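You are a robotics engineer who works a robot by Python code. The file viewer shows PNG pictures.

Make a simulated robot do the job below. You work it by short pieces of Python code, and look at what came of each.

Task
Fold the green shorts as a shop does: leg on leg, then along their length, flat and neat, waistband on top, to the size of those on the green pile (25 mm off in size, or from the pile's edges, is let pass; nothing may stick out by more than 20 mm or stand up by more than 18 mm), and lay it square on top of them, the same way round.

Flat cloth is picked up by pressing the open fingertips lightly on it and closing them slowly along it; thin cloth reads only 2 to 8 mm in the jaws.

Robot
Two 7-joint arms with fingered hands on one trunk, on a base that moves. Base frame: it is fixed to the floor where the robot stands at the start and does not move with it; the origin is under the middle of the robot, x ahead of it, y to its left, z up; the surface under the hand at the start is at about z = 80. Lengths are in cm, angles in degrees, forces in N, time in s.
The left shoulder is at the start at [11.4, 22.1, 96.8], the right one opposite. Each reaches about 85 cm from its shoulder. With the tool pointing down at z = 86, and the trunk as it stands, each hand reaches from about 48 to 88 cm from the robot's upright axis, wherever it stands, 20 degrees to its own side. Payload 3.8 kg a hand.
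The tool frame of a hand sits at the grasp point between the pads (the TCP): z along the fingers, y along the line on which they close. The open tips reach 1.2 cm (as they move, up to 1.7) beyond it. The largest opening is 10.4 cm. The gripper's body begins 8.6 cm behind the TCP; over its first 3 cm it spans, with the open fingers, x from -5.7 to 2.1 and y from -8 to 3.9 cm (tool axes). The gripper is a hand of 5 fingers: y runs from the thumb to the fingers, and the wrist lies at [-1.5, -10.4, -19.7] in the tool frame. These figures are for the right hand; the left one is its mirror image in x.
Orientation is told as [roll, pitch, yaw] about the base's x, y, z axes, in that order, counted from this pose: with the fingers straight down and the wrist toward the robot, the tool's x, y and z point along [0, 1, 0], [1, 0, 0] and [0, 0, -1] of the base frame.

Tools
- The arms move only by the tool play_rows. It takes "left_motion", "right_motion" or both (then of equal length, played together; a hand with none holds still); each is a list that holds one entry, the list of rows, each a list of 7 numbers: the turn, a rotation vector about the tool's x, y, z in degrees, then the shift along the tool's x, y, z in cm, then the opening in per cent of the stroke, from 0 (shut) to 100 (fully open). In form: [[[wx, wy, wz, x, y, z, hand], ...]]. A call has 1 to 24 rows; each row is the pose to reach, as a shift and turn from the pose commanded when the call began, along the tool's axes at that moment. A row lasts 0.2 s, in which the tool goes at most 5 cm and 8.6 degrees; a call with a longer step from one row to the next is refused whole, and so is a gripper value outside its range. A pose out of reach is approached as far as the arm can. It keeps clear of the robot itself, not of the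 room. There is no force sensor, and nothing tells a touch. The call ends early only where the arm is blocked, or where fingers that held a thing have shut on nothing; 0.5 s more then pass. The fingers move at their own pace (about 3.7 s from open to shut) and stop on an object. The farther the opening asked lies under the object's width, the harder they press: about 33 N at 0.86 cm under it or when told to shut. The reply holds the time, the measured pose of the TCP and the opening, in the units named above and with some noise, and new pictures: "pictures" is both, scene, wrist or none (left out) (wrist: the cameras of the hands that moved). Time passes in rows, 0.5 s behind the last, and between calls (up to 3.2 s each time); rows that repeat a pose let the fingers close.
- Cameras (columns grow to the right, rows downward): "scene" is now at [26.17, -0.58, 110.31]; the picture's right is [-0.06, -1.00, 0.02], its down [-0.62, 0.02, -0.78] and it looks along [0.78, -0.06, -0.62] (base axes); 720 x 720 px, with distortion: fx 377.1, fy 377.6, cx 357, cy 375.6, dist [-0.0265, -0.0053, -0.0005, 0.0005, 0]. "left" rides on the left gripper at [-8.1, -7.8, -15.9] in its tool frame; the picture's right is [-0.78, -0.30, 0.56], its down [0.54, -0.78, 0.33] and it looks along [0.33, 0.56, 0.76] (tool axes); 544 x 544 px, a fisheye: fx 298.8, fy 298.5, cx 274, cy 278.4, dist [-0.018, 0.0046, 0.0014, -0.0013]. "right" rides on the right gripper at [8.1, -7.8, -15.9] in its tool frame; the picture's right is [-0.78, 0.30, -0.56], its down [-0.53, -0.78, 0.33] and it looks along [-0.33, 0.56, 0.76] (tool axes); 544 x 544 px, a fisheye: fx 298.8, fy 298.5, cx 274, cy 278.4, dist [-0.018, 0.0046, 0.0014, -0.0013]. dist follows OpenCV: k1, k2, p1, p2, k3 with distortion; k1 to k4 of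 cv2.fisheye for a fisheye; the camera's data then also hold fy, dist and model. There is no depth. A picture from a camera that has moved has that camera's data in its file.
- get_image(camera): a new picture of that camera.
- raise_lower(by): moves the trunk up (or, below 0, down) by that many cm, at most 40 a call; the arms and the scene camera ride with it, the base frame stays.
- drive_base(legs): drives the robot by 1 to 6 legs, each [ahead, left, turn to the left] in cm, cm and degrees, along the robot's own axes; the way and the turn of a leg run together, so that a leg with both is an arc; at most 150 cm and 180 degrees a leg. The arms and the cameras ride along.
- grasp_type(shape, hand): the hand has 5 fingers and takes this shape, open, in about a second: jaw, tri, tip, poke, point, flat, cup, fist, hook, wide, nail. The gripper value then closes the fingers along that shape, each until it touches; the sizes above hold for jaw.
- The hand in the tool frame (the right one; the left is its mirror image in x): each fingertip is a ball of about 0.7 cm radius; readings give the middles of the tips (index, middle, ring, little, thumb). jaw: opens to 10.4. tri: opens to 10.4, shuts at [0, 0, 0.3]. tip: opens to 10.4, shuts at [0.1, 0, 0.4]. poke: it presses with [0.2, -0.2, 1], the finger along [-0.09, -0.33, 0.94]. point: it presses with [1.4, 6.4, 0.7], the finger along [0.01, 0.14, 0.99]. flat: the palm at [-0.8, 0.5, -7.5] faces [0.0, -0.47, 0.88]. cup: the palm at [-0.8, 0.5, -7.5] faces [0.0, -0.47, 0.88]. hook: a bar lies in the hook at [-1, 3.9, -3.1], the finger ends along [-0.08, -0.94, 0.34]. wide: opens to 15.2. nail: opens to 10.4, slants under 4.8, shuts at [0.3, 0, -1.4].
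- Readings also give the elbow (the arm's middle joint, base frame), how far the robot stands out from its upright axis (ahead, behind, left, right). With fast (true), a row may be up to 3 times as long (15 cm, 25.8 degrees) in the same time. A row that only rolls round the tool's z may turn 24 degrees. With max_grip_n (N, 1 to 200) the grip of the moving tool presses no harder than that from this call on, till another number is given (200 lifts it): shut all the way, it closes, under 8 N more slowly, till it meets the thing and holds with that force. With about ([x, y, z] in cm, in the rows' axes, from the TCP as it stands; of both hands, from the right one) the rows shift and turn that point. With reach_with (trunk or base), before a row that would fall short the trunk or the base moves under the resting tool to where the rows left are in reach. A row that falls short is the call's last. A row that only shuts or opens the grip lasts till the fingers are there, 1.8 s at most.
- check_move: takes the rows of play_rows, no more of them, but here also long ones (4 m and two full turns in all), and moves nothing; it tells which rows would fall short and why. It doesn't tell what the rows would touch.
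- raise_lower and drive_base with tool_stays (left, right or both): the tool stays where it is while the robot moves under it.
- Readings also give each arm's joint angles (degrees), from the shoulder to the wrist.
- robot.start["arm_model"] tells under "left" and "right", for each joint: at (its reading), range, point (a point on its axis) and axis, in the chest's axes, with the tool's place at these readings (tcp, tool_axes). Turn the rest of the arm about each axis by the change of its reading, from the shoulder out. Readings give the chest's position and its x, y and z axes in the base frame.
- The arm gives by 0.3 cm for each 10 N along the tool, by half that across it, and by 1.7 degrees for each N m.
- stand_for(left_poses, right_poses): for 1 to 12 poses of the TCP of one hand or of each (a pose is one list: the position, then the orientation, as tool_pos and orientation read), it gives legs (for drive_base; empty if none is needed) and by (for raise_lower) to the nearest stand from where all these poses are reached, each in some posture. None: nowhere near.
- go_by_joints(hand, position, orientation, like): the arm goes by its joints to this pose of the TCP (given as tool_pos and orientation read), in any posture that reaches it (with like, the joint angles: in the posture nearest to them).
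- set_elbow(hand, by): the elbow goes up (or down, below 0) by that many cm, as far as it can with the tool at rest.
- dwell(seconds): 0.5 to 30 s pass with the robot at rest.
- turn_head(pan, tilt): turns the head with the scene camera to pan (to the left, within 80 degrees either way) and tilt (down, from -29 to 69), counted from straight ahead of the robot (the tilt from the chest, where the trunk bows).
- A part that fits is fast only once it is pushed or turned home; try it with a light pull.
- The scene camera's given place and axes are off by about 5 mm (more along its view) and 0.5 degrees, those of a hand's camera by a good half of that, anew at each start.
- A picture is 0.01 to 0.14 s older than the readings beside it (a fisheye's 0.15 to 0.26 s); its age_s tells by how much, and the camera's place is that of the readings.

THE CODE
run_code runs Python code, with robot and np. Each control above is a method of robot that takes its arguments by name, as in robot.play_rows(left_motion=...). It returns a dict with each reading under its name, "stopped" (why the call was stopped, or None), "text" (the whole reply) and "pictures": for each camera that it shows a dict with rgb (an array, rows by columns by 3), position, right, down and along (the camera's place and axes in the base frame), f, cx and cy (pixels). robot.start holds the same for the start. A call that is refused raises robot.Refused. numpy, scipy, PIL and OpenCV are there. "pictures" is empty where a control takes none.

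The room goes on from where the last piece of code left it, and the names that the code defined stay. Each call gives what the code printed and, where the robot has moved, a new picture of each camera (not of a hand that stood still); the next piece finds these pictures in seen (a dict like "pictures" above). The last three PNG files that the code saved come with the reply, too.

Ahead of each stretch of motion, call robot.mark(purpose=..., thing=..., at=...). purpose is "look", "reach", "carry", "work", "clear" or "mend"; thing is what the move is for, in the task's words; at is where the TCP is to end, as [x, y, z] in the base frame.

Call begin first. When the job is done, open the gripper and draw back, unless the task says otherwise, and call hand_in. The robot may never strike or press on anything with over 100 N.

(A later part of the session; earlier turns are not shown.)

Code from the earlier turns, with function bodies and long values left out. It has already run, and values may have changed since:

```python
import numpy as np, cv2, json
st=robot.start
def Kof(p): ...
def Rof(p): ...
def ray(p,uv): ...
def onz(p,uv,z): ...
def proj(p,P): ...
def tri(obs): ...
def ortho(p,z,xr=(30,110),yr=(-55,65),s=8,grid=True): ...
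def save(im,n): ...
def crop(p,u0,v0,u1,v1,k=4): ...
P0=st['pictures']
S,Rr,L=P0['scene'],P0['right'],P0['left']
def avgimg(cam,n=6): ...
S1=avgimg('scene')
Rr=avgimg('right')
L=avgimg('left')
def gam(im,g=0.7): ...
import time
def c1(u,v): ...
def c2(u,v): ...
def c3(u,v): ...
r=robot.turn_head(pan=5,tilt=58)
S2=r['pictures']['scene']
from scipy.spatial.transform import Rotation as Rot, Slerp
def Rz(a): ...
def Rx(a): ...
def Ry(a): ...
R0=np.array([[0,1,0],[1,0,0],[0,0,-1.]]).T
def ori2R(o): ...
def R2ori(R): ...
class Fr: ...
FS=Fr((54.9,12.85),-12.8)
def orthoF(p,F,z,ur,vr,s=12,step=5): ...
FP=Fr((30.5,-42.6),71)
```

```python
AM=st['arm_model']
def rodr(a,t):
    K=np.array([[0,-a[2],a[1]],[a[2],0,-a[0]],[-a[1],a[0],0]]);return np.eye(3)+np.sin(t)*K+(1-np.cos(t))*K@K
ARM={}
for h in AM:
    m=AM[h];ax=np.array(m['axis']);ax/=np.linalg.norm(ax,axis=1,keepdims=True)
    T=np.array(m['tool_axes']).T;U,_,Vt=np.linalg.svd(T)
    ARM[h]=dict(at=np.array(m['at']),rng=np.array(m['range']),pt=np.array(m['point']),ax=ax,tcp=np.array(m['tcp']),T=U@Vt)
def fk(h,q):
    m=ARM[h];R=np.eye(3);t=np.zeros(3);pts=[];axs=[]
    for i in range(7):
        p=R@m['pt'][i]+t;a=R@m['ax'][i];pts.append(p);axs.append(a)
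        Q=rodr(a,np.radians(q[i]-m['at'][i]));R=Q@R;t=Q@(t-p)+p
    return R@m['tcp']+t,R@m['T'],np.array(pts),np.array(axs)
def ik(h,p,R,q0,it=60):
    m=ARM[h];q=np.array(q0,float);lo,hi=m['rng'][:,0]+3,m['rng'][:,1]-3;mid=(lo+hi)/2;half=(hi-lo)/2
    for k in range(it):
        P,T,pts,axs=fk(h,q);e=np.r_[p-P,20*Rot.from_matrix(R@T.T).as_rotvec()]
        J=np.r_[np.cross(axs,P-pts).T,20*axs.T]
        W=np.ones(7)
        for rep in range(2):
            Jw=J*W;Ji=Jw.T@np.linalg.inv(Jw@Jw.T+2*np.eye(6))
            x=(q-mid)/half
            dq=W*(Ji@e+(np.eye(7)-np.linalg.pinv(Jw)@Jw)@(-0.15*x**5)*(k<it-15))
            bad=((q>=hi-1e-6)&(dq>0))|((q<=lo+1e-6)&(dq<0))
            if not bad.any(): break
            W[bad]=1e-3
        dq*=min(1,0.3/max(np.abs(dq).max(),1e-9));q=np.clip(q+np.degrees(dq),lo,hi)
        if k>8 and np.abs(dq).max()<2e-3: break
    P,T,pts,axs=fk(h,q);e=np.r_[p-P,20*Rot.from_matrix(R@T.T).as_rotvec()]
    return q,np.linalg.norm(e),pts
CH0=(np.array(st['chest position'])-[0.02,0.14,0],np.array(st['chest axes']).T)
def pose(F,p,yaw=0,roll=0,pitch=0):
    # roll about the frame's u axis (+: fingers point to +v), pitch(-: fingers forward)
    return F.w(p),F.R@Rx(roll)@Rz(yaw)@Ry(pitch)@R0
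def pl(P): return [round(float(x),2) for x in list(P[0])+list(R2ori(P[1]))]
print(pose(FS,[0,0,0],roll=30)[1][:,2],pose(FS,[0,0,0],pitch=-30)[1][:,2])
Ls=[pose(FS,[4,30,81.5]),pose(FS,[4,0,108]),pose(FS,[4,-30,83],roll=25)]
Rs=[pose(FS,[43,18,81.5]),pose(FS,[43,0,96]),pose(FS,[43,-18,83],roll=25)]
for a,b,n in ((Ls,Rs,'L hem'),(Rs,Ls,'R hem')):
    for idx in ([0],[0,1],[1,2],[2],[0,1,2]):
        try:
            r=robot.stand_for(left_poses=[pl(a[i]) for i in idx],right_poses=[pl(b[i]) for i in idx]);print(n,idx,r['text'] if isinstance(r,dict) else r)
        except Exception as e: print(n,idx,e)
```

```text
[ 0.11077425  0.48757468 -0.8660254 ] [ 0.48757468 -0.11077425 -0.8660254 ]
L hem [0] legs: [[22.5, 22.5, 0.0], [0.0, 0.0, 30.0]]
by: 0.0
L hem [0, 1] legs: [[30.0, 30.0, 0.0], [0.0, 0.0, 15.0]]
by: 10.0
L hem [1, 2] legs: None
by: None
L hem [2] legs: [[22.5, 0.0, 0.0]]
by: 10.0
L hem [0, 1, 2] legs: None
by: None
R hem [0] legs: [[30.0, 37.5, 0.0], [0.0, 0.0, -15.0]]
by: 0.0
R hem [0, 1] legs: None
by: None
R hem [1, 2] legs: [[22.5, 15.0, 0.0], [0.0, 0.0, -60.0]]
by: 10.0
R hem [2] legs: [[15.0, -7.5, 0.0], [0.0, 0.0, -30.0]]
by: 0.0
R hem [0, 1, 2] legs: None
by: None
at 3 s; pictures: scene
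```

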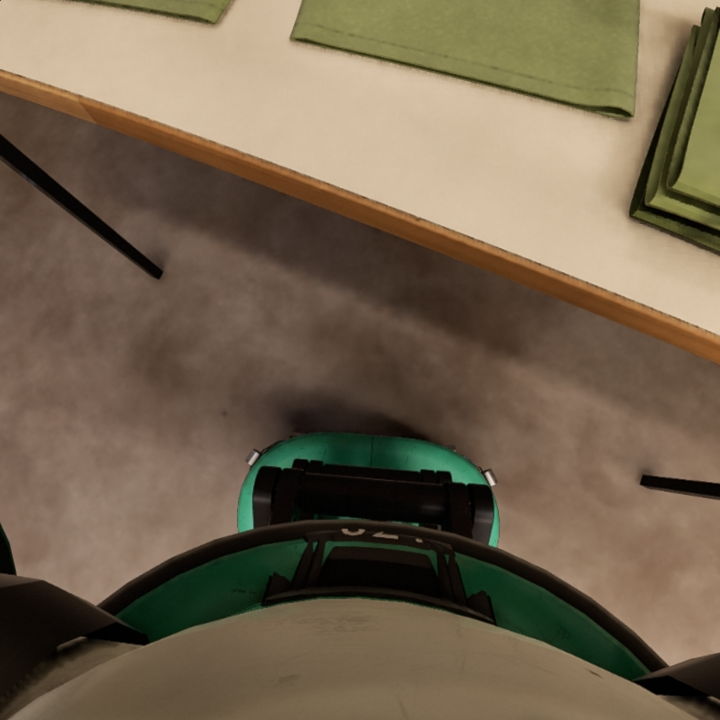

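```python
robot.mark(purpose="reach",thing="green shorts",at=list(FS.w([4,30,81.5]).round(1)))
r=robot.raise_lower(by=12,tool_stays='both')
def brief(r):
    for k in ['stopped','time','left_tool_pos','left_orientation','left_width','left_joint angles','right_tool_pos','right_orientation','right_width','right_joint angles','robot x, y, heading','chest position']:
        print(k,r.get(k),end=' | ' if k not in('time','left_joint angles','right_joint angles','chest position') else '\n')
print(r['text'])
r=robot.turn_head(pan=12,tilt=32)
S3=avgimg('scene');print({a:b for a,b in S3.items() if a!='rgb'})
cur=r
```

```text
time: 5.5
left_tool_pos: [47.8, 21.97, 104.71]
left_orientation: [0.0, 0.3, -0.3]
left_width: 10.36
left_shape: jaw
left_fingertips: [[-0.58, 5.79, 0.28], [1.13, 5.93, 0.47], [2.82, 6.06, -0.02], [4.29, 5.72, -1.9], [-0.05, -5.92, 0.25]]
left_joint angles: [132.2, 70.1, -99.3, 125.1, 80.6, -79.4, 55.7]
left_elbow: [17.18, 48.6, 117.5]
right_tool_pos: [53.75, -19.5, 101.07]
right_orientation: [-0.1, 0.5, -0.4]
right_width: 10.36
right_shape: jaw
right_fingertips: [[0.66, 5.87, 0.29], [-1.1, 5.93, 0.4], [-2.82, 5.92, -0.04], [-4.25, 5.68, -1.87], [0.02, -5.95, 0.21]]
right_joint angles: [111.5, 60.0, -86.0, 114.8, -109.4, 79.4, -123.5]
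right_elbow: [22.99, -45.91, 114.69]
trunk travel left (down, up): [-19.4, 26.2]
robot x, y, heading: [0.03, 0.14, -0.1]
stands out: [62.0, 32.0, 56.0, 53.0]
chest position: [2.3, 0.0, 111.9]
chest axes: [[0.9834, 0.0, -0.1813], [0.0, 1.0, 0.0], [0.1813, 0.0, 0.9834]]
head pan, tilt: [4.9, 58.0]
{'position': array([ 16.92,   1.94, 124.92]), 'right': array([ 0.2055, -0.9779, -0.0378]), 'down': array([-0.6627, -0.1107, -0.7407]), 'along': array([ 0.7201,  0.1773, -0.6708]), 'f': 377.1, 'cx': 357.0, 'cy': 375.6, 'fy': 377.6, 'dist': array([-0.0265, -0.0053, -0.0005,  0.0005,  0.    ]), 'model': 'radial', 'age_s': 0.025}
at 7 s; pictures: scene
```

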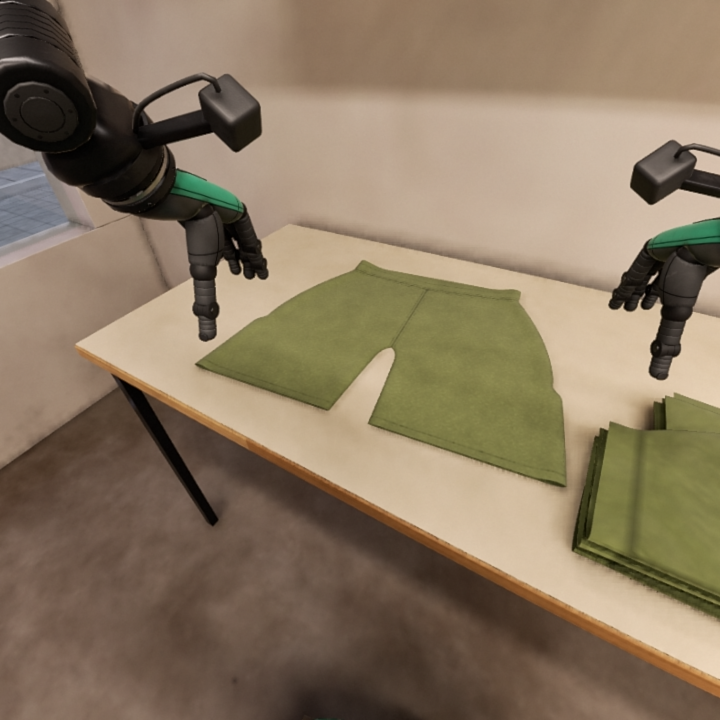

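```python
print('table corners',onz(S3,[(76,345),(292,224)],80).round(1),'wall foot',onz(S3,[(0,468),(115,388)],0).round(1),'leg',onz(S3,[(213,522)],0).round(1))
print('corners',FS.l(onz(S3,[(195,364),(328,409),(369,424),(566,487),(391,347)],80.4)).round(2))
save(orthoF(S3,FS,80.5,(-5,55),(-40,40)),'c1.png')
CH=(np.array(cur['chest position'])-[0.03,0.14,0],np.array(cur['chest axes']).T)
def tochest(stand,P,ch=None):
    ch=ch or CH
    B=Rz(stand[2]);c=B@ch[0]+[stand[0],stand[1],0];A=B@ch[1]
    return A.T@(P[0]-c),A.T@P[1]
def segd(a,b,c,d,n=12):
    t=np.linspace(0,1,n)[:,None];A=a+(b-a)*t;B=c+(d-c)*t
    return np.min(np.linalg.norm(A[:,None]-B[None],axis=2))
def caps(h,q):
    P,T,pts,_=fk(h,q);sx=-1 if h=='left' else 1
    return [(pts[1],pts[3],6),(pts[3],pts[5],5),(pts[5],P+T@[-1.5*sx,-2,-8],5),(P+T@[0,0,-8],P,3),(P+T@[0,-7.8,-15.9],P+T@[8.1*sx,-7.8,-15.9],3)]
BODY=[(np.array([5,0,14.]),np.array([9,0,16.]),10),(np.array([0,8,0.]),np.array([0,-8,0.]),12),(np.array([0,0,0.]),np.array([0,0,-25.]),13)]
def clear(ql,qr):
    A=caps('left',ql);B=caps('right',qr)
    d=min(segd(a[0],a[1],b[0],b[1])-a[2]-b[2] for a in A for b in B)
    e=min(segd(a[0],a[1],b[0],b[1])-a[2]-b[2] for a in A[1:]+B[1:] for b in BODY)
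    return d,e
Q0={h:np.array(cur[h+'_joint angles']) for h in('left','right')}
def margin(h,q):
    m=ARM[h]['rng'];return np.min(np.minimum(q-m[:,0],m[:,1]-q))
def test(stand,PL,PR,q0=None,ch=None):
    q0=q0 or Q0;out={}
    for h,P in(('left',PL),('right',PR)):
        p,R=tochest(stand,P,ch);out[h]=ik(h,p,R,q0[h])
    d,e=clear(out['left'][0],out['right'][0])
    return dict(err=max(out['left'][1],out['right'][1]),m=min(margin(h,out[h][0]) for h in out),d=d,e=e,q={h:out[h][0] for h in out})
FT=Fr((39.4,2.6),-19)   # table frame: u into the table from its front edge
def stT(u,v,a): p=FT.w([u,v,0]);return (p[0],p[1],a-19)
print(FT.l([[0,0,0],[67,68,0],[17.3,-74,0]]).round(1))
import itertools
def search(pairs,us,vs,as_,ch=None,top=8):
    res=[]
    for u,v,a in itertools.product(us,vs,as_):
        s=stT(u,v,a);sc=1e9;q=None;ok=True;info=[]
        # quick reject
        for PL,PR in pairs:
            for h,P in(('left',PL),('right',PR)):
                p,R=tochest(s,P,ch);w=p+R@[1.5 if h=='left' else -1.5,-10.4,-19.7]
                if not 20<np.linalg.norm(w-ARM[h]['pt'][1])<61.5: ok=False
        if not ok: continue
        for PL,PR in pairs:
            t=test(s,PL,PR,q,ch);q=t['q']
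            if t['err']>0.3: ok=False;break
            sc=min(sc,t['m']/2,t['d'],t['e']);info.append((round(t['m']),round(t['d']),round(t['e'])))
        if ok: res.append((round(sc,1),u,v,a,info))
    res.sort(reverse=True)
    for x in res[:top]: print(x)
    print(len(res),'found');return res
t0=time.time()
A=[(pose(FS,[4,30,81.5]),pose(FS,[43,18,81.5])),(pose(FS,[4,15,102],roll=10),pose(FS,[43,9,94],roll=10))]
B=[(pose(FS,[4,-15,102],roll=20),pose(FS,[43,-9,94],roll=20)),(pose(FS,[4,-30,83],roll=25),pose(FS,[43,-18,83],roll=25))]
search(A,[-22,-26,-30],range(5,50,5),range(0,70,10));search(B,[-22,-26,-30],range(-45,5,5),range(0,70,10));print(time.time()-t0)
```

```text
table corners [[ 64.7  73.7  80. ]
 [133.9  50.1  80. ]] wall foot [[ 70.2 170.4   0. ]
 [122.  152.6   0. ]] leg [[67.3 69.4  0. ]]
corners [[ 7.500e-01  3.258e+01  8.040e+01]
 [ 3.300e-01  4.000e+00  8.040e+01]
 [ 0.000e+00 -3.330e+00  8.040e+01]
 [ 4.000e-02 -3.136e+01  8.040e+01]
 [ 1.923e+01  3.800e-01  8.040e+01]]
[[-36.4 -15.3   0. ]
 [  4.8  70.8   0. ]
 [  4.  -79.6   0. ]]
(np.float64(6.1), -26, 5, 60, [(36, 24, 21), (21, 12, 6)])
(np.float64(5.0), -22, 5, 50, [(41, 25, 23), (33, 15, 5)])
(np.float64(4.5), -22, 5, 60, [(39, 26, 21), (28, 12, 4)])
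(np.float64(4.5), -26, 10, 50, [(45, 24, 21), (27, 11, 4)])
(np.float64(4.3), -30, 10, 60, [(27, 22, 19), (9, 9, 4)])
(np.float64(3.8), -30, 15, 50, [(38, 20, 20), (15, 8, 4)])
(np.float64(3.3), -26, 10, 60, [(35, 24, 20), (16, 9, 3)])
(np.float64(3.1), -30, 20, 40, [(36, 18, 19), (18, 7, 3)])
59 found
(np.float64(1.5), -22, -20, 40, [(32, 6, 3), (3, 2, 8)])
(np.float64(1.5), -22, -25, 50, [(30, 8, 5), (3, 4, 8)])
(np.float64(1.5), -22, -30, 60, [(24, 9, 6), (3, 5, 8)])
(np.float64(0.5), -22, -15, 30, [(27, 3, 2), (3, 0, 9)])
4 found
5.5686187744140625
at 7 s; pictures: c1.png
```

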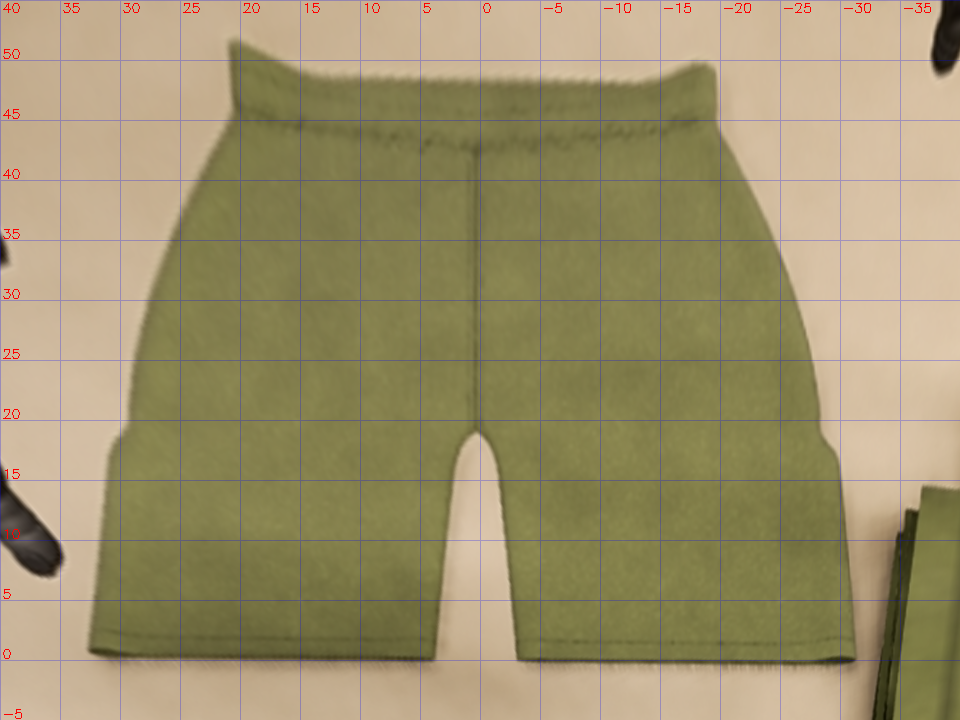

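```python
for roll,pitR,pitL,yl in((25,-10,0,0),(15,-10,0,0),(25,-15,0,20),(25,-15,10,0)):
    print('roll',roll,pitR,pitL,yl)
    B=[(pose(FS,[4,-15,102],roll=15,pitch=pitL,yaw=yl),pose(FS,[43,-9,94],roll=15,pitch=pitR)),(pose(FS,[4,-30,83],roll=roll,pitch=pitL,yaw=yl),pose(FS,[43,-18,83],roll=roll,pitch=pitR))]
    search(B,[-24,-28],range(-50,0,5),range(20,80,10),top=4)
print('pick2')
C=[(pose(FS,[20,-2.5,82]),pose(FS,[20,-26,82])),(pose(FS,[20,-2.5,112]),pose(FS,[20,-26,112]))]
search(C,[-25,-30,-35,-40],range(-45,15,5),range(-10,70,10),top=6)
print('lay')
D=[(pose(FP,[30,-2.5,112]),pose(FP,[30,-26,112])),(pose(FP,[15,-2.5,100],pitch=-15),pose(FP,[15,-26,100],pitch=-15)),(pose(FP,[1,-2.5,87],pitch=-30),pose(FP,[1,-26,87],pitch=-30))]
search(D,[-25,-30,-35],range(-95,-40,5),range(30,100,10),top=10);
```

```text
roll 25 -10 0 0
(np.float64(1.5), -24, -20, 40, [(35, 6, 5), (3, 2, 9)])
(np.float64(0.5), -24, -15, 30, [(31, 3, 4), (3, 0, 10)])
2 found
roll 15 -10 0 0
(np.float64(3.7), -24, -20, 40, [(35, 6, 5), (7, 4, 10)])
(np.float64(3.1), -24, -25, 50, [(30, 8, 7), (6, 5, 10)])
(np.float64(1.9), -24, -15, 30, [(31, 3, 4), (8, 2, 10)])
(np.float64(1.8), -24, -30, 60, [(22, 9, 8), (4, 6, 10)])
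4 found
roll 25 -15 0 20
(np.float64(1.5), -24, -30, 50, [(30, 4, 8), (3, 4, 10)])
1 found
roll 25 -15 10 0
(np.float64(1.5), -24, -30, 50, [(29, 6, 10), (3, 4, 12)])
1 found
pick2
(np.float64(1.3), -25, 10, 30, [(10, 1, 15), (6, 1, 5)])
(np.float64(1.3), -25, 10, 20, [(25, 1, 18), (21, 1, 9)])
(np.float64(1.3), -25, 10, 10, [(33, 1, 21), (27, 1, 13)])
(np.float64(1.3), -25, 10, 0, [(37, 1, 22), (24, 1, 16)])
(np.float64(1.3), -25, 10, -10, [(34, 1, 23), (20, 1, 18)])
(np.float64(1.3), -25, 5, 30, [(18, 1, 17), (14, 1, 8)])
99 found
lay
0 found
at 7 s; pictures: none, as the robot has not moved
```

```python
print(FT.l(FP.w([[0,0,0],[27,-30,0]])).round(1))
for nm,D in (('end -30',[(pose(FP,[1,-2.5,87],pitch=-30),pose(FP,[1,-26,87],pitch=-30))]),('end -15',[(pose(FP,[1,-2.5,87],pitch=-15),pose(FP,[1,-26,87],pitch=-15))]),('start 0',[(pose(FP,[30,-2.5,112]),pose(FP,[30,-26,112]))]),('start -25',[(pose(FP,[30,-2.5,112],pitch=-25),pose(FP,[30,-26,112],pitch=-25))])):
    print(nm);res=search(D,[-23,-28,-33],range(-115,-30,5),range(30,111,10),top=0)
    res.sort(key=lambda x:-min(x[4][0][0],2*x[4][0][2]))
    for x in res[:8]: print(x)
```

```text
[[  6.3 -45.6   0. ]
 [ 36.3 -18.6   0. ]]
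end -30
57 found
(np.float64(1.3), -23, -100, 60, [(16, 1, 19)])
(np.float64(1.3), -23, -100, 70, [(14, 1, 16)])
(np.float64(1.3), -23, -95, 70, [(13, 1, 16)])
(np.float64(1.3), -23, -105, 70, [(13, 1, 16)])
(np.float64(1.3), -28, -95, 60, [(12, 1, 17)])
(np.float64(1.3), -23, -100, 50, [(11, 1, 21)])
(np.float64(1.3), -23, -95, 60, [(10, 1, 19)])
(np.float64(1.3), -23, -90, 70, [(9, 1, 15)])
end -15
1 found
(np.float64(1.5), -23, -70, 60, [(3, 1, 7)])
start 0
0 found
start -25
0 found
at 7 s; pictures: none, as the robot has not moved
```

```python
def chest(by):
    x=np.interp(by,[0,12,24,38],[7.75,2.3,-2,-2]);z=np.interp(by,[0,12,24,38],[98.3,111.9,124,138]);b=np.interp(by,[0,12,24,38],[21.7,10.4,0,0])
    return (np.array([x,0,z]),Ry(b))
def search2(pairs,us,vs,as_,bys,top=6):
    res=[]
    for by in bys:
        ch=chest(by)
        for u,v,a in itertools.product(us,vs,as_):
            s=stT(u,v,a);ok=True;mx=0
            for PL,PR in pairs:
                for h,P in(('left',PL),('right',PR)):
                    p,R=tochest(s,P,ch);w=p+R@[1.5 if h=='left' else -1.5,-10.4,-19.7];dd=np.linalg.norm(w-ARM[h]['pt'][1]);mx=max(mx,dd)
                    if not 22<dd<61: ok=False
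            if not ok: continue
            q=None;info=[];sc=1e9
            for PL,PR in pairs:
                t=test(s,PL,PR,q,ch);q=t['q']
                if t['err']>0.3: ok=False;break
                sc=min(sc,t['m'],4*(t['d']+3),2*t['e'],5*(62-mx));info.append((round(t['m']),round(t['d']),round(t['e'])))
            if ok: res.append((round(float(sc),1),by,u,v,a,round(float(mx),1),info))
    res.sort(reverse=True)
    for x in res[:top]: print(x)
    print(len(res),'found');return res
t0=time.time()
for yl in (180,-45,-25):
    print('left yaw',yl)
    yp=yl if yl==180 else 0
    if yl!=-25:
        C=[(pose(FS,[20,-2.5,82],yaw=yp),pose(FS,[20,-26,82])),(pose(FS,[20,-2.5,106],yaw=yp),pose(FS,[20,-26,106]))]
        search2(C,[-24,-30],range(-30,45,10),range(-70,31,15),[12,24],4)
    sg=-1 if yl==180 else 1
    D=[(pose(FP,[30,-2.5,112],yaw=yl),pose(FP,[30,-26,112])),(pose(FP,[15,-2.5,100],yaw=yl,pitch=-10*sg),pose(FP,[15,-26,100],pitch=-10)),(pose(FP,[1,-2.5,87],yaw=yl,pitch=-20*sg),pose(FP,[1,-26,87],pitch=-20))]
    search2(D,[-24,-30,-36],range(-80,-10,8),range(-20,71,15),[12,24],4)
print(time.time()-t0)
```

```text
left yaw 180
(3.0, 24, -24, 0, -25, 60.4, [(11, 11, 15), (3, 11, 18)])
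(3.0, 12, -24, 20, -25, 58.0, [(13, 11, 22), (3, 11, 21)])
(3.0, 12, -24, 10, -25, 54.7, [(13, 11, 21), (3, 11, 16)])
3 found
0 found
left yaw -45
(17.2, 24, -24, 20, 5, 57.2, [(21, 1, 17), (24, 1, 19)])
(17.2, 24, -24, 20, -10, 55.3, [(25, 1, 21), (19, 1, 22)])
(17.2, 24, -24, 10, 20, 57.8, [(17, 1, 15), (23, 1, 18)])
(17.2, 24, -24, 10, 5, 53.1, [(25, 1, 21), (34, 1, 22)])
61 found
0 found
left yaw -25
0 found
6.880341529846191
at 7 s; pictures: none, as the robot has not moved
```

```python
PSI=np.radians(np.arange(0,360,4.))
def unit(v): return v/np.linalg.norm(v)
def prep(h):
    m=ARM[h];q=m['at'].copy();q[1]=90;q[5]=90*np.sign(q[5])
    P,T,pts,ax=fk(h,q)
    def basis(a,b):
        a=unit(a);b=unit(b-a*(a@b));return np.array([a,b,np.cross(a,b)]).T
    m['ref']=dict(q=q,P=P,T=T,pts=pts,ax=ax,Bs=basis(ax[0],ax[1]),Bw=basis(ax[4],ax[5]))
    f=m['ref'];f['ss']=np.sign(f['Bs'][:,2]@ax[2]);f['sw']=np.sign(f['Bw'][:,2]@ax[6])
    f['wt']=T.T@(pts[5]-P)
    g=np.arange(2,144.1,0.5);W=[rodr(ax[3],np.radians(x-q[3]))@(pts[5]-pts[3])+pts[3]-pts[1] for x in g]
    d=np.linalg.norm(W,axis=1);k=np.argmax(d);f['g']=g[k:][::-1];f['d']=d[k:][::-1]
    print(h,f['Bs'][:,2]@ax[2],f['Bw'][:,2]@ax[6],d.max(),d.min(),g[k],f['wt'].round(1))
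for h in ARM: prep(h)
def xyz(M):
    return np.degrees(np.stack([np.arctan2(-M[:,1,2],M[:,2,2]),np.arcsin(np.clip(M[:,0,2],-1,1)),np.arctan2(-M[:,0,1],M[:,0,0])],1))
def aik(h,p,R):
    m=ARM[h];f=m['ref'];S_=f['pts'][1];w=p+R@f['wt']-S_;d=np.linalg.norm(w)
    if not f['d'][0]<d<f['d'][-1]: return None
    q4=np.interp(d,f['d'],f['g']);E=rodr(f['ax'][3],np.radians(q4-f['q'][3]))
    w0=E@(f['pts'][5]-f['pts'][3])+f['pts'][3]-S_
    c=np.cross(unit(w0),unit(w));A=rodr(unit(c),np.arctan2(np.linalg.norm(c),unit(w0)@unit(w)))
    Rs=Rot.from_rotvec(PSI[:,None]*unit(w)).as_matrix()@A
    a=xyz(f['Bs'].T@Rs@f['Bs']);a[:,2]*=f['ss']
    Rw=np.transpose(Rs@E,(0,2,1))@R@f['T'].T
    b=xyz(f['Bw'].T@Rw@f['Bw']);b[:,2]*=f['sw']
    q=f['q']+np.c_[a,np.full(len(a),q4-f['q'][3]),b];q=(q+180)%360-180
    mg=np.minimum(q-m['rng'][:,0],m['rng'][:,1]-q)
    return q,mg,d
def best(h,stand,P,ch):
    o=aik(h,*tochest(stand,P,ch))
    if o is None: return -99,None,None
    q,mg,d=o;mm=mg.min(1);k=np.argmax(mm);return mm[k],q[k],int(np.argmin(mg[k]))
o=best('left',(0.03,0.14,-0.1),(np.array(cur['left_tool_pos']),ori2R(cur['left_orientation'])),CH);print(o,fk('left',o[1])[0],fk('left',Q0['left'])[0])
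for by in (12,24,34):
  for z in (87,108):
    print('left, raise',by,'z',z,'rows x=35..65, cols y=30..-30, yaw 30/50/70')
    for x in (35,45,55,65):
        print(x,' | '.join(' '.join('%4d'%best('left',(0,0,0),(np.array([x,y,z]),Rz(yw)@R0),chest(by))[0] for y in (30,15,0,-15,-30)) for yw in (30,50,70)))
```

```text
left 7.117540552080844e-06 0.9999999994859777 62.27953639324334 25.01426770025042 11.0 [  1.5 -10.4 -19.7]
right 4.31452418988906e-05 -0.9999999913857793 62.28906797177571 25.021032879074653 11.0 [ -1.5 -10.4 -19.7]
(np.float64(18.90748986108929), array([120.62230805,  69.9292614 , -77.75799524, 125.09251014,
        74.7153068 , -88.62438014,  53.68908286]), 3) [45.35310174 23.47785653  7.27087195] [45.97060349 21.97098364  1.36806564]
left, raise 12 z 87 rows x=35..65, cols y=30..-30, yaw 30/50/70
35  -99  -99   15   46   35 |  -99    1   23   38  -99 |  -99    8   31   29  -99
45    9   13   30   49  -99 |   13   19   39   39  -99 |   19   27   40   27  -99
55   31   34   51   47  -99 |   35   41   48   35  -99 |   34   40   38  -99  -99
65   46   38   39  -99  -99 |   36   36   34  -99  -99 |   28   30  -99  -99  -99
left, raise 12 z 108 rows x=35..65, cols y=30..-30, yaw 30/50/70
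35    0    5   23   31   17 |    3   10   30   22  -99 |    8   17   22   12  -99
45   18   21   38   35  -99 |   21   27   34   23  -99 |   27   33   24    9  -99
55   34   36   42   34  -99 |   27   36   34  -99  -99 |   24   31   23  -99  -99
65   36   28   25  -99  -99 |   26   22   20  -99  -99 |   16   17  -99  -99  -99
left, raise 24 z 87 rows x=35..65, cols y=30..-30, yaw 30/50/70
35    8   12   30   56  -99 |   11   18   38   45  -99 |   16   25   46   34  -99
45   27   30   47   55  -99 |   30   36   55   43  -99 |   37   45   46  -99  -99
55   50   48   52   18  -99 |   41   45   44  -99  -99 |   37   39   33  -99  -99
65   56   43   24  -99  -99 |   46   37  -99  -99  -99 |   35  -99  -99  -99  -99
left, raise 24 z 108 rows x=35..65, cols y=30..-30, yaw 30/50/70
35  -99    1   21   43   29 |    0    8   29   32  -99 |    6   16   33   23  -99
45   18   21   38   45  -99 |   22   28   44   33  -99 |   28   36   34   19  -99
55   41   40   44   36  -99 |   31   38   38  -99  -99 |   28   32   29  -99  -99
65   43   34   32  -99  -99 |   32   30  -99  -99  -99 |   23   23  -99  -99  -99
left, raise 34 z 87 rows x=35..65, cols y=30..-30, yaw 30/50/70
35   23   26   43   60  -99 |   26   32   51   48  -99 |   30   38   53   34  -99
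45   40   43   60   43  -99 |   44   50   53  -99  -99 |   44   48   44  -99  -99
55   58   55   54  -99  -99 |   48   50   37  -99  -99 |   43   42  -99  -99  -99
65   40   33  -99  -99  -99 |   26  -99  -99  -99  -99 |  -99  -99  -99  -99  -99
left, raise 34 z 108 rows x=35..65, cols y=30..-30, yaw 30/50/70
35  -99    3   22   50   32 |    1    9   30   40  -99 |    7   16   39   30  -99
45   19   22   39   51  -99 |   22   29   48   38  -99 |   29   37   41   25  -99
55   42   44   47   40  -99 |   36   42   42  -99  -99 |   33   35   32  -99  -99
65   49   39   36  -99  -99 |   38   36  -99  -99  -99 |   29   27  -99  -99  -99
at 7 s; pictures: none, as the robot has not moved
```

```python
def prep(h):
    m=ARM[h];q=m['at'].copy();q[1]=0;q[5]=90*np.sign(q[5])
    P,T,pts,ax=fk(h,q)
    def basis(a,b):
        a=unit(a);b=unit(b-a*(a@b));return np.array([a,b,np.cross(a,b)]).T
    m['ref']=dict(q=q,P=P,T=T,pts=pts,ax=ax,Bs=basis(ax[0],ax[1]),Bw=basis(ax[4],ax[5]))
    f=m['ref'];f['ss']=np.sign(f['Bs'][:,2]@ax[2]);f['sw']=np.sign(f['Bw'][:,2]@ax[6])
    f['wt']=T.T@(pts[5]-P)
    g=np.arange(2,144.1,0.5);W=[rodr(ax[3],np.radians(x-q[3]))@(pts[5]-pts[3])+pts[3]-pts[1] for x in g]
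    d=np.linalg.norm(W,axis=1);k=np.argmax(d);f['g']=g[k:][::-1];f['d']=d[k:][::-1]
    print(h,f['Bs'][:,2]@ax[2],f['Bw'][:,2]@ax[6])
for h in ARM: prep(h)
o=best('left',(0.03,0.14,-0.1),(np.array(cur['left_tool_pos']),ori2R(cur['left_orientation'])),CH);print(o,fk('left',o[1])[0],fk('left',Q0['left'])[0])
o=best('right',(0.03,0.14,-0.1),(np.array(cur['right_tool_pos']),ori2R(cur['right_orientation'])),CH);print(o,fk('right',o[1])[0],fk('right',Q0['right'])[0])
def fmt(o): return '   . ' if o[2] is None else '%3d/%d'%(o[0],o[2]+1)
for by in (12,24,34):
  for z in (87,108):
    print('left, raise',by,'z',z,'rows x=35..65, cols y=30..-30, yaw 30/50/70')
    for x in (35,45,55,65):
        print(x,' | '.join(' '.join(fmt(best('left',(0,0,0),(np.array([x,y,z]),Rz(yw)@R0),chest(by))) for y in (30,15,0,-15,-30)) for yw in (30,50,70)))
```

```text
left 0.9999999995662955 0.9999999994859778
right 0.9999999987066372 -0.9999999913857793
(np.float64(18.90748986108929), array([ 90.42234327,  66.35872965, -53.82454493, 125.09251014,
        71.59298233, -93.21870785,  52.29852533]), 3) [45.98513894 22.07167883  1.273144  ] [45.97060349 21.97098364  1.36806564]
(np.float64(29.28253749732363), array([ 102.12093777,   59.07733172,  -75.23470878,  114.7174625 ,
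       -112.51410893,   83.42526858, -125.12918937]), 3) [ 52.55527179 -19.3979507   -1.2324867 ] [ 52.51345609 -19.54154742  -1.17140391]
left, raise 12 z 87 rows x=35..65, cols y=30..-30, yaw 30/50/70
35    .     .   15/4   8/6 -23/2 |    .    1/4  13/7   3/2    .  |    .    6/3   7/7   0/6    . 
45   9/4  13/4  29/6  12/2    .  |  13/4  19/4  26/6   4/2    .  |  17/3  19/7  17/2  -1/2    . 
55  31/4  33/6  31/3   8/2    .  |  31/3  26/3  25/2  -3/2    .  |  23/6  23/6  19/2    .     . 
65  46/3  39/6  29/2    .     .  |  36/3  31/3  19/2    .     .  |  29/6  25/6    .     .     . 
left, raise 12 z 108 rows x=35..65, cols y=30..-30, yaw 30/50/70
35   0/4   5/4  17/6  12/2 -26/2 |   0/6   9/1  13/1   5/6    .  |  -3/6   7/6  10/6   0/2    . 
45  17/6  19/6  21/1  11/2    .  |  10/6  15/6  17/1   3/2    .  |   7/1  11/6  14/1  -5/2    . 
55  26/6  26/6  27/1   4/2    .  |  21/6  22/1  22/2    .     .  |  15/3  16/3  13/6    .     . 
65  35/6  32/3  24/6    .     .  |  28/6  25/6  12/2    .     .  |  20/6  17/6    .     .     . 
left, raise 24 z 87 rows x=35..65, cols y=30..-30, yaw 30/50/70
35   8/4  12/4  24/3  10/2    .  |  11/4  18/4  15/6   4/6    .  |  16/4  10/6   5/6   0/2    . 
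45  27/4  30/4  30/3   9/2    .  |  30/4  26/6  25/6   0/2    .  |  27/6  22/6  19/6    .     . 
55  50/4  41/6  32/2  -7/2    .  |  40/6  32/3  23/2    .     .  |  32/3  27/6  13/2    .     . 
65  56/3  42/2  11/2    .     .  |  48/6  33/2    .     .     .  |  35/4    .     .     .     . 
left, raise 24 z 108 rows x=35..65, cols y=30..-30, yaw 30/50/70
35    .    1/4  21/4  11/2 -25/2 |   0/4   8/4  26/2   5/2    .  |   6/4  16/4  18/2   0/2    . 
45  18/4  21/4  30/3  11/2    .  |  22/4  24/6  26/6   3/2    .  |  17/6  19/6  19/2  -5/2    . 
55  38/6  33/6  32/2   2/2    .  |  29/3  27/3  23/2    .     .  |  23/6  21/6  14/2    .     . 
65  43/6  38/6  21/2    .     .  |  34/6  31/6    .     .     .  |  27/6  23/3    .     .     . 
left, raise 34 z 87 rows x=35..65, cols y=30..-30, yaw 30/50/70
35  23/4  26/4  24/6  10/2    .  |  26/4  25/6  19/6   2/2    .  |  26/6  17/6  10/6  -7/2    . 
45  40/4  38/3  32/2   3/2    .  |  40/6  30/6  25/6    .     .  |  33/6  24/7  19/2    .     . 
55  58/3  47/6  26/2    .     .  |  47/6  39/6  15/2    .     .  |  40/6  33/6    .     .     . 
65  40/4  31/2    .     .     .  |  26/4    .     .     .     .  |    .     .     .     .     . 
left, raise 34 z 108 rows x=35..65, cols y=30..-30, yaw 30/50/70
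35    .    3/4  22/4  10/2 -25/2 |   1/4   9/4  17/7   4/2    .  |   7/4  10/7  10/7   0/2    . 
45  19/4  22/4  30/6  11/2    .  |  22/4  24/3  26/2   3/2    .  |  20/3  22/3  21/6  -6/2    . 
55  42/4  35/6  32/2   2/2    .  |  34/6  30/6  24/6    .     .  |  26/6  24/3  16/2    .     . 
65  49/6  43/6  20/2    .     .  |  39/6  35/3    .     .     .  |  32/6  25/6    .     .     .
at 7 s; pictures: none, as the robot has not moved
```

```python
def search3(pairs,us,vs,as_,bys,top=6,dmax=60.5,col=True):
    res=[]
    for by in bys:
        ch=chest(by)
        for u,v,a in itertools.product(us,vs,as_):
            s=stT(u,v,a);ok=True;mx=0
            for PL,PR in pairs:
                for h,P in(('left',PL),('right',PR)):
                    p,R=tochest(s,P,ch);dd=np.linalg.norm(p+R@ARM[h]['ref']['wt']-ARM[h]['pt'][1]);mx=max(mx,dd)
                    if not 26<dd<dmax: ok=False
                if not ok: break
            if not ok: continue
            info=[];sc=4*(63-mx)
            for PL,PR in pairs:
                l=best('left',s,PL,ch);r_=best('right',s,PR,ch)
                sc=min(sc,l[0],r_[0])
                if sc<0: break
                d,e=clear(l[1],r_[1]);sc=min(sc,4*(d+3),2.5*e)
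                info.append(fmt(l)+fmt(r_)+' %d %d'%(d,e))
            if sc>=0: res.append((round(float(sc),1),by,u,v,a,round(float(mx),1),info))
    res.sort(reverse=True)
    for x in res[:top]: print(x)
    print(len(res),'found');return res
t0=time.time()
for yl,rl,rr in((0,0,0),(0,0,-15),(-20,0,-15),(0,10,-20)):
    print('left yaw',yl,'rolls',rl,rr)
    def pr(u,z,pt): return (pose(FP,[u,-2.5,z],yaw=yl,pitch=pt,roll=rl),pose(FP,[u,-26,z],pitch=pt,roll=rr))
    for nm,D in (('all',[pr(30,109,0),pr(15,99,-10),pr(1,87,-20)]),('start',[pr(30,109,0)]),('end',[pr(15,99,-10),pr(1,87,-20)])):
        print(nm);search3(D,[-24,-29,-34],range(-100,-30,5),range(20,91,10),[12,22],3)
print(time.time()-t0)
```

```text
left yaw 0 rolls 0 0
all
0 found
start
(17.2, 22, -24, -35, 20, 56.2, [' 22/7 32/3 1 7'])
(17.2, 22, -24, -40, 30, 55.0, [' 24/3 27/7 1 7'])
(17.2, 22, -24, -45, 40, 54.2, [' 26/6 21/7 1 9'])
89 found
end
(15.3, 12, -24, -80, 50, 58.5, [' 27/3 22/3 1 13', ' 15/6 30/7 1 9'])
(14.8, 12, -24, -75, 40, 58.7, [' 22/3 25/7 1 13', ' 14/6 32/7 1 7'])
(13.8, 12, -24, -85, 60, 58.7, [' 27/2 19/5 1 14', ' 13/6 28/5 1 11'])
41 found
left yaw 0 rolls 0 -15
all
0 found
start
(5.4, 22, -24, -35, 50, 47.6, [' 12/2 15/7 -1 4'])
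(5.4, 22, -24, -35, 40, 45.1, [' 18/2 18/7 -1 4'])
(5.4, 22, -24, -35, 30, 48.0, [' 25/2 21/7 -1 5'])
120 found
end
(6.6, 22, -24, -65, 30, 55.6, [' 18/6 28/2 -1 17', '  7/7 49/7 0 13'])
(6.6, 22, -24, -70, 40, 55.4, [' 22/3 25/7 -1 17', '  9/2 44/7 0 13'])
(6.6, 22, -24, -70, 30, 59.2, [' 19/3 28/7 -1 19', ' 10/7 46/7 0 15'])
65 found
left yaw -20 rolls 0 -15
all
(7.8, 22, -24, -70, 70, 59.5, [' 13/2 15/7 1 14', ' 18/2 20/5 2 16', '  9/2 33/4 3 3'])
(4.9, 12, -24, -65, 50, 60.4, [' 31/6 19/7 1 15', ' 29/6 20/7 2 4', '  4/2 25/4 3 4'])
(3.6, 12, -24, -70, 70, 58.9, [' 14/2 15/7 1 9', ' 18/2 18/7 2 7', '  3/2 19/4 3 2'])
6 found
start
(18.0, 22, -24, -40, 30, 50.9, [' 27/4 23/6 1 7'])
(18.0, 22, -24, -40, 20, 54.7, [' 19/4 25/7 1 9'])
(18.0, 22, -24, -45, 40, 50.3, [' 31/3 21/5 1 9'])
148 found
end
(20.4, 22, -24, -80, 60, 55.4, [' 34/2 20/7 2 20', ' 23/2 35/7 3 9'])
(19.3, 12, -24, -75, 40, 55.7, [' 28/4 21/7 2 13', ' 21/3 32/5 3 7'])
(18.5, 12, -24, -80, 50, 55.7, [' 34/3 18/7 2 15', ' 23/2 28/5 3 9'])
110 found
left yaw 0 rolls 10 -20
all
0 found
start
0 found
end
0 found
4.1732001304626465
at 7 s; pictures: none, as the robot has not moved
```

```python
t0=time.time()
def foldpose(th,n=1.45):
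    # th 0..180 ; superellipse
    c,s=np.cos(np.radians(th)),np.sin(np.radians(th));k=(abs(c)**n+abs(s)**n)**(-1/n)
    return k*c,k*s
for th in (0,30,45,60,70,90): print(th,np.round(foldpose(th),2))
def fp(th,rl,rr,pitR=0,yl=0,yr=0):
    c,s=foldpose(th)
    return (pose(FS,[5,30*c,81.5+28*s],roll=rl,yaw=yl),pose(FS,[42,18.5*c,81.5+17*s],roll=rr,pitch=pitR,yaw=yr))
A=[fp(0,0,0),fp(35,0,0),fp(65,8,8)]
print('A');search3(A,[-24,-27,-30],range(0,45,4),range(20,71,10),[12,20],6)
for rl,rr,pitR,yl in((25,25,0,0),(15,25,-10,0),(25,25,-15,0),(25,25,-15,15),(25,25,-15,-15)):
    print('B',rl,rr,pitR,yl)
    B=[fp(115,12,12,pitR/2,yl/2),fp(150,rl,rr,pitR,yl),fp(177,rl,rr,pitR,yl)]
    search3(B,[-23,-26,-29],range(-45,0,4),range(20,71,10),[12,20],4)
print(time.time()-t0)
```

```text
0 [1. 0.]
30 [0.77 0.45]
45 [0.62 0.62]
60 [0.45 0.77]
70 [0.32 0.87]
90 [0. 1.]
A
(15.8, 20, -24, 16, 50, 58.1, [' 42/2 41/5 23 20', ' 35/2 41/5 16 16', ' 15/2 45/5 6 6'])
(14.8, 20, -24, 8, 60, 59.3, [' 32/2 43/5 23 19', ' 30/2 41/5 19 18', ' 16/2 42/5 9 8'])
(14.0, 20, -24, 20, 40, 59.5, [' 39/4 41/5 21 15', ' 31/4 42/5 15 14', ' 18/2 47/5 5 6'])
(13.4, 20, -24, 28, 30, 59.4, [' 31/4 43/3 19 7', ' 27/4 45/5 11 11', ' 13/2 43/3 2 5'])
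(12.9, 12, -24, 0, 60, 59.8, [' 38/2 41/4 23 20', ' 36/2 45/6 20 15', ' 24/2 44/3 14 5'])
(11.9, 20, -24, 12, 60, 57.0, [' 31/2 39/3 23 19', ' 27/2 39/3 16 17', ' 11/2 41/5 6 6'])
46 found
B 25 25 0 0
0 found
B 15 25 -10 0
(7.2, 12, -23, -25, 50, 59.9, [' 34/2 40/4 9 8', ' 17/2 33/5 5 6', '  7/2 25/5 7 9'])
(6.2, 12, -23, -13, 30, 60.0, [' 31/4 40/2 6 3', ' 17/2 39/5 1 5', '  6/2 32/5 3 9'])
(3.8, 12, -23, -17, 40, 58.5, [' 37/2 48/3 8 4', ' 14/2 34/5 2 5', '  3/2 26/5 4 8'])
(2.9, 20, -23, -21, 50, 60.3, [' 30/2 37/4 7 12', ' 12/2 27/5 6 11', '  2/2 16/5 8 6'])
7 found
B 25 25 -15 0
(4.8, 12, -23, -21, 40, 60.4, [' 37/4 37/4 8 7', ' 15/2 28/5 3 6', '  4/2 17/5 4 9'])
(1.8, 12, -23, -25, 50, 59.3, [' 34/2 44/4 10 8', ' 11/2 25/5 4 6', '  1/2 15/5 4 8'])
2 found
B 25 25 -15 15
(0.5, 12, -23, -21, 40, 60.4, [' 37/4 37/4 6 6', ' 10/2 28/5 3 5', '  0/2 17/5 3 8'])
1 found
B 25 25 -15 -15
(8.4, 12, -23, -21, 40, 60.4, [' 38/4 37/4 9 8', ' 19/2 28/5 4 6', '  8/2 17/5 5 10'])
(4.8, 12, -23, -25, 50, 59.3, [' 35/2 44/4 10 9', ' 14/2 25/5 5 6', '  4/2 15/5 6 9'])
(4.1, 12, -23, -13, 30, 59.3, [' 31/4 41/2 8 4', ' 15/2 28/5 2 5', '  4/2 17/5 2 9'])
(1.5, 12, -23, -17, 40, 57.9, [' 38/4 45/5 10 5', ' 12/2 25/3 3 5', '  1/2 14/5 3 8'])
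6 found
2.3260796070098877
at 7 s; pictures: none, as the robot has not moved
```

```python
t0=time.time()
def fq(th,rh,rw,pitW=0,yh=0,yw=0,pitH=0,swap=False):
    c,s=foldpose(th)
    o=(pose(FS,[5,30*c,81.5+28*s],roll=rh,yaw=yh,pitch=pitH),pose(FS,[42,18.5*c,81.5+17*s],roll=rw,pitch=pitW,yaw=yw))
    return o[::-1] if swap else o
print('swap A');search3([fq(0,0,0,swap=True),fq(35,0,0,swap=True),fq(65,8,8,swap=True)],[-23,-26,-29],range(30,80,4),range(-70,1,10),[12,20],5)
for rh,rw,pw in((25,15,0),(25,25,-15),(25,10,-15)):
    print('swap B',rh,rw,pw);search3([fq(115,12,10,pw/2,swap=True),fq(150,rh,rw,pw,swap=True),fq(177,rh,rw,pw,swap=True)],[-23,-26,-29],range(-20,40,4),range(-70,1,10),[12,20],4)
for rh,rw,pw,yh,ph in((15,30,-25,0,0),(15,30,-25,0,15),(20,35,-20,-15,10),(10,30,-20,0,0)):
    print('B',rh,rw,pw,yh,ph);search3([fq(120,10,15,pw/2,yh/2,0,ph/2),fq(150,rh,rw,pw,yh,0,ph),fq(177,rh,rw,pw,yh,0,ph)],[-23,-26,-29],range(-55,0,3),range(20,81,10),[12,20],3)
print(time.time()-t0)
```

```text
swap A
(15.5, 12, -23, 58, -60, 58.6, [' 43/6 20/2 9 9', ' 36/6 27/2 10 7', ' 32/6 15/7 14 6'])
(15.0, 20, -23, 54, -60, 58.6, [' 52/6 16/2 14 8', ' 45/6 23/2 10 12', ' 37/6 15/3 14 7'])
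(14.5, 12, -23, 54, -50, 59.4, [' 44/6 23/2 8 8', ' 38/6 32/4 10 6', ' 33/6 18/7 14 11'])
(14.3, 12, -26, 50, -50, 59.2, [' 48/6 14/2 6 8', ' 41/3 24/2 6 6', ' 35/6 22/7 12 11'])
(13.9, 12, -23, 62, -70, 58.1, [' 42/6 14/2 9 10', ' 35/3 14/7 10 7', ' 30/6 13/7 3 6'])
64 found
swap B 25 15 0
(17.0, 20, -23, 8, -50, 57.1, [' 41/6 16/2 7 8', ' 41/6 20/7 20 19', ' 48/6 17/3 23 17'])
(16.9, 20, -23, 4, -40, 58.8, [' 44/3 20/2 7 8', ' 45/6 40/2 19 19', ' 47/4 18/7 22 21'])
(14.5, 12, -23, 20, -50, 58.4, [' 29/6 32/2 17 7', ' 33/6 14/3 20 13', ' 38/3 20/3 23 19'])
(14.2, 20, -23, 0, -40, 57.4, [' 46/6 14/2 5 7', ' 46/6 36/2 18 18', ' 51/6 32/3 22 20'])
57 found
swap B 25 25 -15
(18.7, 20, -23, 4, -40, 57.3, [' 45/6 20/2 8 8', ' 40/6 40/2 9 19', ' 45/6 18/7 16 21'])
(17.0, 20, -23, 8, -50, 55.8, [' 41/6 16/2 8 8', ' 38/2 20/7 8 18', ' 43/6 17/3 15 17'])
(16.8, 20, -23, -4, -30, 57.6, [' 51/6 16/2 6 7', ' 45/6 37/4 14 17', ' 49/6 38/5 16 21'])
(15.7, 20, -23, 0, -30, 59.1, [' 49/6 24/2 8 8', ' 44/6 36/4 14 18', ' 45/4 42/7 15 22'])
92 found
swap B 25 10 -15
(21.1, 20, -23, 0, -30, 56.8, [' 49/6 24/2 8 8', ' 51/6 36/4 16 18', ' 56/6 42/7 18 22'])
(19.1, 20, -23, -8, -20, 58.0, [' 55/3 19/2 5 8', ' 58/6 31/4 15 16', ' 51/4 24/5 17 20'])
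(18.8, 20, -23, 4, -30, 58.3, [' 48/6 31/2 10 9', ' 50/6 36/4 16 20', ' 50/4 35/7 18 22'])
(18.7, 20, -23, 4, -40, 54.9, [' 45/6 20/2 8 8', ' 48/3 40/2 16 19', ' 52/6 18/7 18 21'])
131 found
B 15 30 -25 0 0
0 found
B 15 30 -25 0 15
0 found
B 20 35 -20 -15 10
(3.9, 12, -23, -10, 20, 60.0, [' 29/4 32/2 6 4', ' 20/2 13/5 1 7', '  8/2  3/5 -1 12'])
1 found
B 10 30 -20 0 0
(5.9, 12, -23, -28, 50, 59.5, [' 36/2 42/5 10 9', ' 24/2 16/3 7 8', ' 14/2  5/5 8 11'])
(5.9, 12, -26, -13, 30, 60.2, [' 36/2 38/4 3 5', ' 19/2 19/5 1 7', '  7/2  5/5 2 11'])
(5.8, 12, -23, -10, 20, 60.0, [' 25/4 32/2 5 2', ' 25/2 19/5 1 4', ' 13/2  5/5 1 11'])
15 found
4.299189567565918
at 7 s; pictures: none, as the robot has not moved
```

```python
from scipy.optimize import differential_evolution
UH,UW,VH,VW=5.,42.5,30.,18.5
def hgt(c,n=1.45): return (1-min(abs(c),1)**n)**(1/n)
def build(x,swap):
    u,v,a,v1,w1,dth,dv,du,by,rh,rw,pw,yh=x
    sA=stT(u,v,a)
    c=FS.w([(UH+UW)/2,(v1+w1)/2,0]);Q=Rz(dth);t=FS.R@[du,-dv,0]
    mv=lambda p:Q@(np.array(p)-c)+c+t
    b=mv([sA[0],sA[1],0]);sB=(b[0],b[1],sA[2]+dth)
    v2=FS.l(mv(FS.w([UH,v1,0])))[1];w2=FS.l(mv(FS.w([UW,w1,0])))[1]
    hh=28*hgt(max(abs(v1),abs(v2))/VH);hw=17*hgt(max(abs(w1),abs(w2))/VW)
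    K=[(pose(FS,[UH,VH,81.3]),pose(FS,[UW,VW,81.3])),(pose(FS,[UH,v1,81.5+hh],roll=rh/2,yaw=-dth/2),pose(FS,[UW,w1,81.5+hw],roll=rw/2,yaw=-dth/2))]
    E=[(pose(FS,[UH,-24,81.5+28*hgt(24/30)],roll=rh,yaw=yh),pose(FS,[UW,-15.5,81.5+17*hgt(15.5/18.5)],roll=rw,pitch=pw)),(pose(FS,[UH,-VH,83],roll=rh,yaw=yh),pose(FS,[UW,-VW,83],roll=rw,pitch=pw))]
    if swap: K=[k[::-1] for k in K];E=[k[::-1] for k in E]
    return sA,sB,K,E,(v2,w2,hh,hw)
LEGS=np.array([[67.3,69],[17.3,-74]])
def score(x,swap,verb=False):
    sA,sB,K,E,(v2,w2,hh,hw)=build(x,swap);ch=chest(x[8]);sc=[]
    for s,PP in ((sA,K),(sB,E)):
        for PL,PR in PP:
            o=[]
            for h,P in(('left',PL),('right',PR)):
                p,R=tochest(s,P,ch);dd=np.linalg.norm(p+R@ARM[h]['ref']['wt']-ARM[h]['pt'][1]);sc+=[5*(62.3-dd),4*(dd-25)]
                b=best(h,s,P,ch);o.append(b)
                if b[1] is not None: sc.append(b[0])
            if o[0][1] is not None and o[1][1] is not None:
                d,e=clear(o[0][1],o[1][1]);sc+=[3*(d+1),3*e]
                if verb: print(fmt(o[0]),fmt(o[1]),round(d),round(e),o[0][1].round(),o[1][1].round())
        uu=FT.l([s[0],s[1],0]);sc+=[10*(-uu[0]-20),4*(np.min(np.linalg.norm(LEGS-s[:2],axis=1))-34)]
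        if verb: print('stand',uu.round(1),s[2]+19)
    sc+=[5*(hh-13),5*(hw-5)]
    if verb: print('ride',np.round([v2,w2,hh,hw],1))
    sc=np.array(sc);return 2*np.log(np.sum(np.exp(-(sc-sc.min())/2)))-sc.min()
t0=time.time();OPT={}
for swap in (False,True):
    bd=[(-32,-21),(0,35) if not swap else (30,62),(20,70) if not swap else (-70,-20),(5,22),(3,15),(-5,22),(10,38),(-2,2),(12,22),(15,25),(15,25),(-15,0),(-15,15)]
    o=differential_evolution(score,bd,args=(swap,),maxiter=28,popsize=8,seed=1,polish=False);OPT[swap]=o.x
    print(swap,-o.fun,o.x.round(1));score(o.x,swap,True);print(time.time()-t0)
```

```text
False 6.426765043571214 [-25.2  15.6  37.9  16.6  13.3   8.   28.6  -1.7  13.   18.2  16.   -5.3
  -9.5]
 31/4  41/4 21 17 [ 35.  17. -40. 113.  22. -83.  17.] [  94.   26. -105.   44. -115.   54. -116.]
 32/4  47/5 10 5 [116.  13. -89. 111.  70. -80.  63.] [ 100.   44.  -96.   64. -117.   61. -112.]
stand [-25.2  15.6   0. ] 37.892832919569365
 16/2  39/5 4 7 [100.  -6. -89. 103.  53. -86.  55.] [ 102.   52. -106.   73. -125.   49.  -94.]
  7/2  35/5 6 8 [ 70. -15. -90.  93.  25. -92.  47.] [  98.   55. -107.   75. -129.   44.  -90.]
stand [-20.9 -21.    0. ] 45.912741817982486
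ride [-14.6 -12.6  19.2   8.7]
19.575997591018677
True 17.89105761738784 [-25.5  46.4 -38.2  16.5  12.5  13.4  29.2   0.2  12.4  21.4  16.1 -11.9
  -9.5]
 50/6  19/2 7 9 [ 91.  51. -95.  71.  51. -65.  77.] [  82.   -4.  -97.  105. -143.   75. -109.]
 42/6  31/4 13 8 [ 106.   37. -103.   57.   63.  -73.   62.] [ 117.   21.  -91.  112. -100.   60. -116.]
stand [-25.5  46.4   0. ] -38.205681462834676
 44/3  25/4 16 14 [ 100.   35. -103.   65.   43.  -70.   68.] [ 113.   34. -103.  118. -110.   49. -100.]
 47/6  30/4 19 21 [ 91.  28. -97.  54.  37. -68.  68.] [ 107.   38. -115.  113. -120.   36. -102.]
stand [-24.    3.4   0. ] -24.847460530956567
ride [-17.1 -12.3  18.8   9.5]
40.0924813747406
at 7 s; pictures: none, as the robot has not moved
```

```python
print('sensor L',tri([(S2,(253,457)),(P0['left'],(445,466))]))
print('sensor R',tri([(S2,(490,478)),(S1,(320,672))]))
from scipy.interpolate import PchipInterpolator
HS=('left','right');CMD={};OP={'left':100.,'right':100.}
def meas(r,h): return np.array(r[h+'_tool_pos']),ori2R(r[h+'_orientation'])
def sync(r):
    global cur;cur=r
    for h in HS: CMD[h]=meas(r,h)
sync(cur)
def stand_now(): return tuple(cur['robot x, y, heading'])
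def chest_now():
    s=stand_now();B=Rz(s[2]);return (B.T@(np.array(cur['chest position'])-[s[0],s[1],0]),B.T@np.array(cur['chest axes']).T)
def ease(t): return 0.55*(0.5-0.5*np.cos(np.pi*t))+0.45*t
def path(h,keys,n,ts=None,start=None,ez=ease):
    # keys: [(pose,opening)], returns n (p,R,open)
    s=start or (CMD[h],OP[h]);K=[s]+list(keys)
    ts=np.r_[0,ts] if ts is not None else np.linspace(0,1,len(K))
    t=ez(np.arange(1,n+1)/n)
    P=PchipInterpolator(ts,[k[0][0] for k in K])(t)
    Rb=K[0][0][1];rv=PchipInterpolator(ts,[Rot.from_matrix(Rb.T@k[0][1]).as_rotvec() for k in K])(t)
    o=np.interp(t,ts,[k[1] for k in K])
    return [(P[i],Rb@Rot.from_rotvec(rv[i]).as_matrix(),float(o[i])) for i in range(n)]
def rows(h,seq):
    p0,Rc=CMD[h]
    return [[[round(float(x),3) for x in list(Rot.from_matrix(Rc.T@R).as_rotvec(degrees=True))+list(Rc.T@(p-p0))+[np.clip(o,0,100)]] for p,R,o in seq]]
def steps(h,seq):
    S_=[CMD[h]]+[(a,b) for a,b,_ in seq]
    return round(max(np.linalg.norm(a[0]-b[0]) for a,b in zip(S_,S_[1:])),1),round(max(Rot.from_matrix(a[1].T@b[1]).magnitude()*57.3 for a,b in zip(S_,S_[1:])),1)
def check(left=None,right=None):
    kw={h+'_motion':rows(h,s) for h,s in(('left',left),('right',right)) if s}
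    print('steps',{h:steps(h,s) for h,s in(('left',left),('right',right)) if s})
    print(robot.check_move(**kw)['text'])
    if left and right:
        q={h:np.array(cur[h+'_joint angles']) for h in HS};out=[]
        for a,b in zip(left,right):
            t=test(stand_now(),a[:2],b[:2],q,chest_now());q=t['q'];out.append('%d/%d/%d'%(t['m'],t['d'],t['e']))
        print('model m/d/e',' '.join(out))
def show(r,F=None):
    F=F or FS
    print('t',r['time'],'stopped',r['stopped'],'base',r['robot x, y, heading'],'chest',r['chest position'])
    for h in HS:
        p,R=meas(r,h);print(h,'F',F.l(p).round(2),'err',(F.R.T@(p-CMD[h][0])).round(2),'rot err',np.round(F.R.T@Rot.from_matrix(R@CMD[h][1].T).as_rotvec(degrees=True),1),'w',r[h+'_width'],'q',r[h+'_joint angles'])
def play(left=None,right=None,F=None,**kw):
    global cur
    a={h+'_motion':rows(h,s) for h,s in(('left',left),('right',right)) if s}
    r=robot.play_rows(**a,**kw);cur=r
    for h,s in(('left',left),('right',right)):
        if s: CMD[h]=s[-1][:2];OP[h]=s[-1][2]
    show(r,F)
    ex=[l for l in r['text'].split('\n') if not any(l.startswith(k) for k in('time','left_','right_','trunk','robot x','stands','chest','head'))]
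    if ex: print(ex)
    if r['stopped']: sync(r)
    return r
def legto(s):
    x,y,a=stand_now();d=Rz(a).T@[s[0]-x,s[1]-y,0];da=s[2]-a;return d[:2],da
sA,sB,K,E,_=build(OPT[True],True);print(sA,sB,legto(sA))
```

```text
sensor L (array([16.38, 26.97, 18.52]), [0.2, 0.2])
sensor R (array([ 15.85, -28.69,  12.11]), [0.01, 0.01])
(np.float64(30.42776849205118), np.float64(54.7917904171198), np.float64(-57.205681462834676)) (np.float64(17.85466113101634), np.float64(13.632527254917669), np.float64(-43.84746053095657)) (array([30.31233686, 54.70477872]), np.float64(-57.105681462834674))
at 7 s; pictures: none, as the robot has not moved
```

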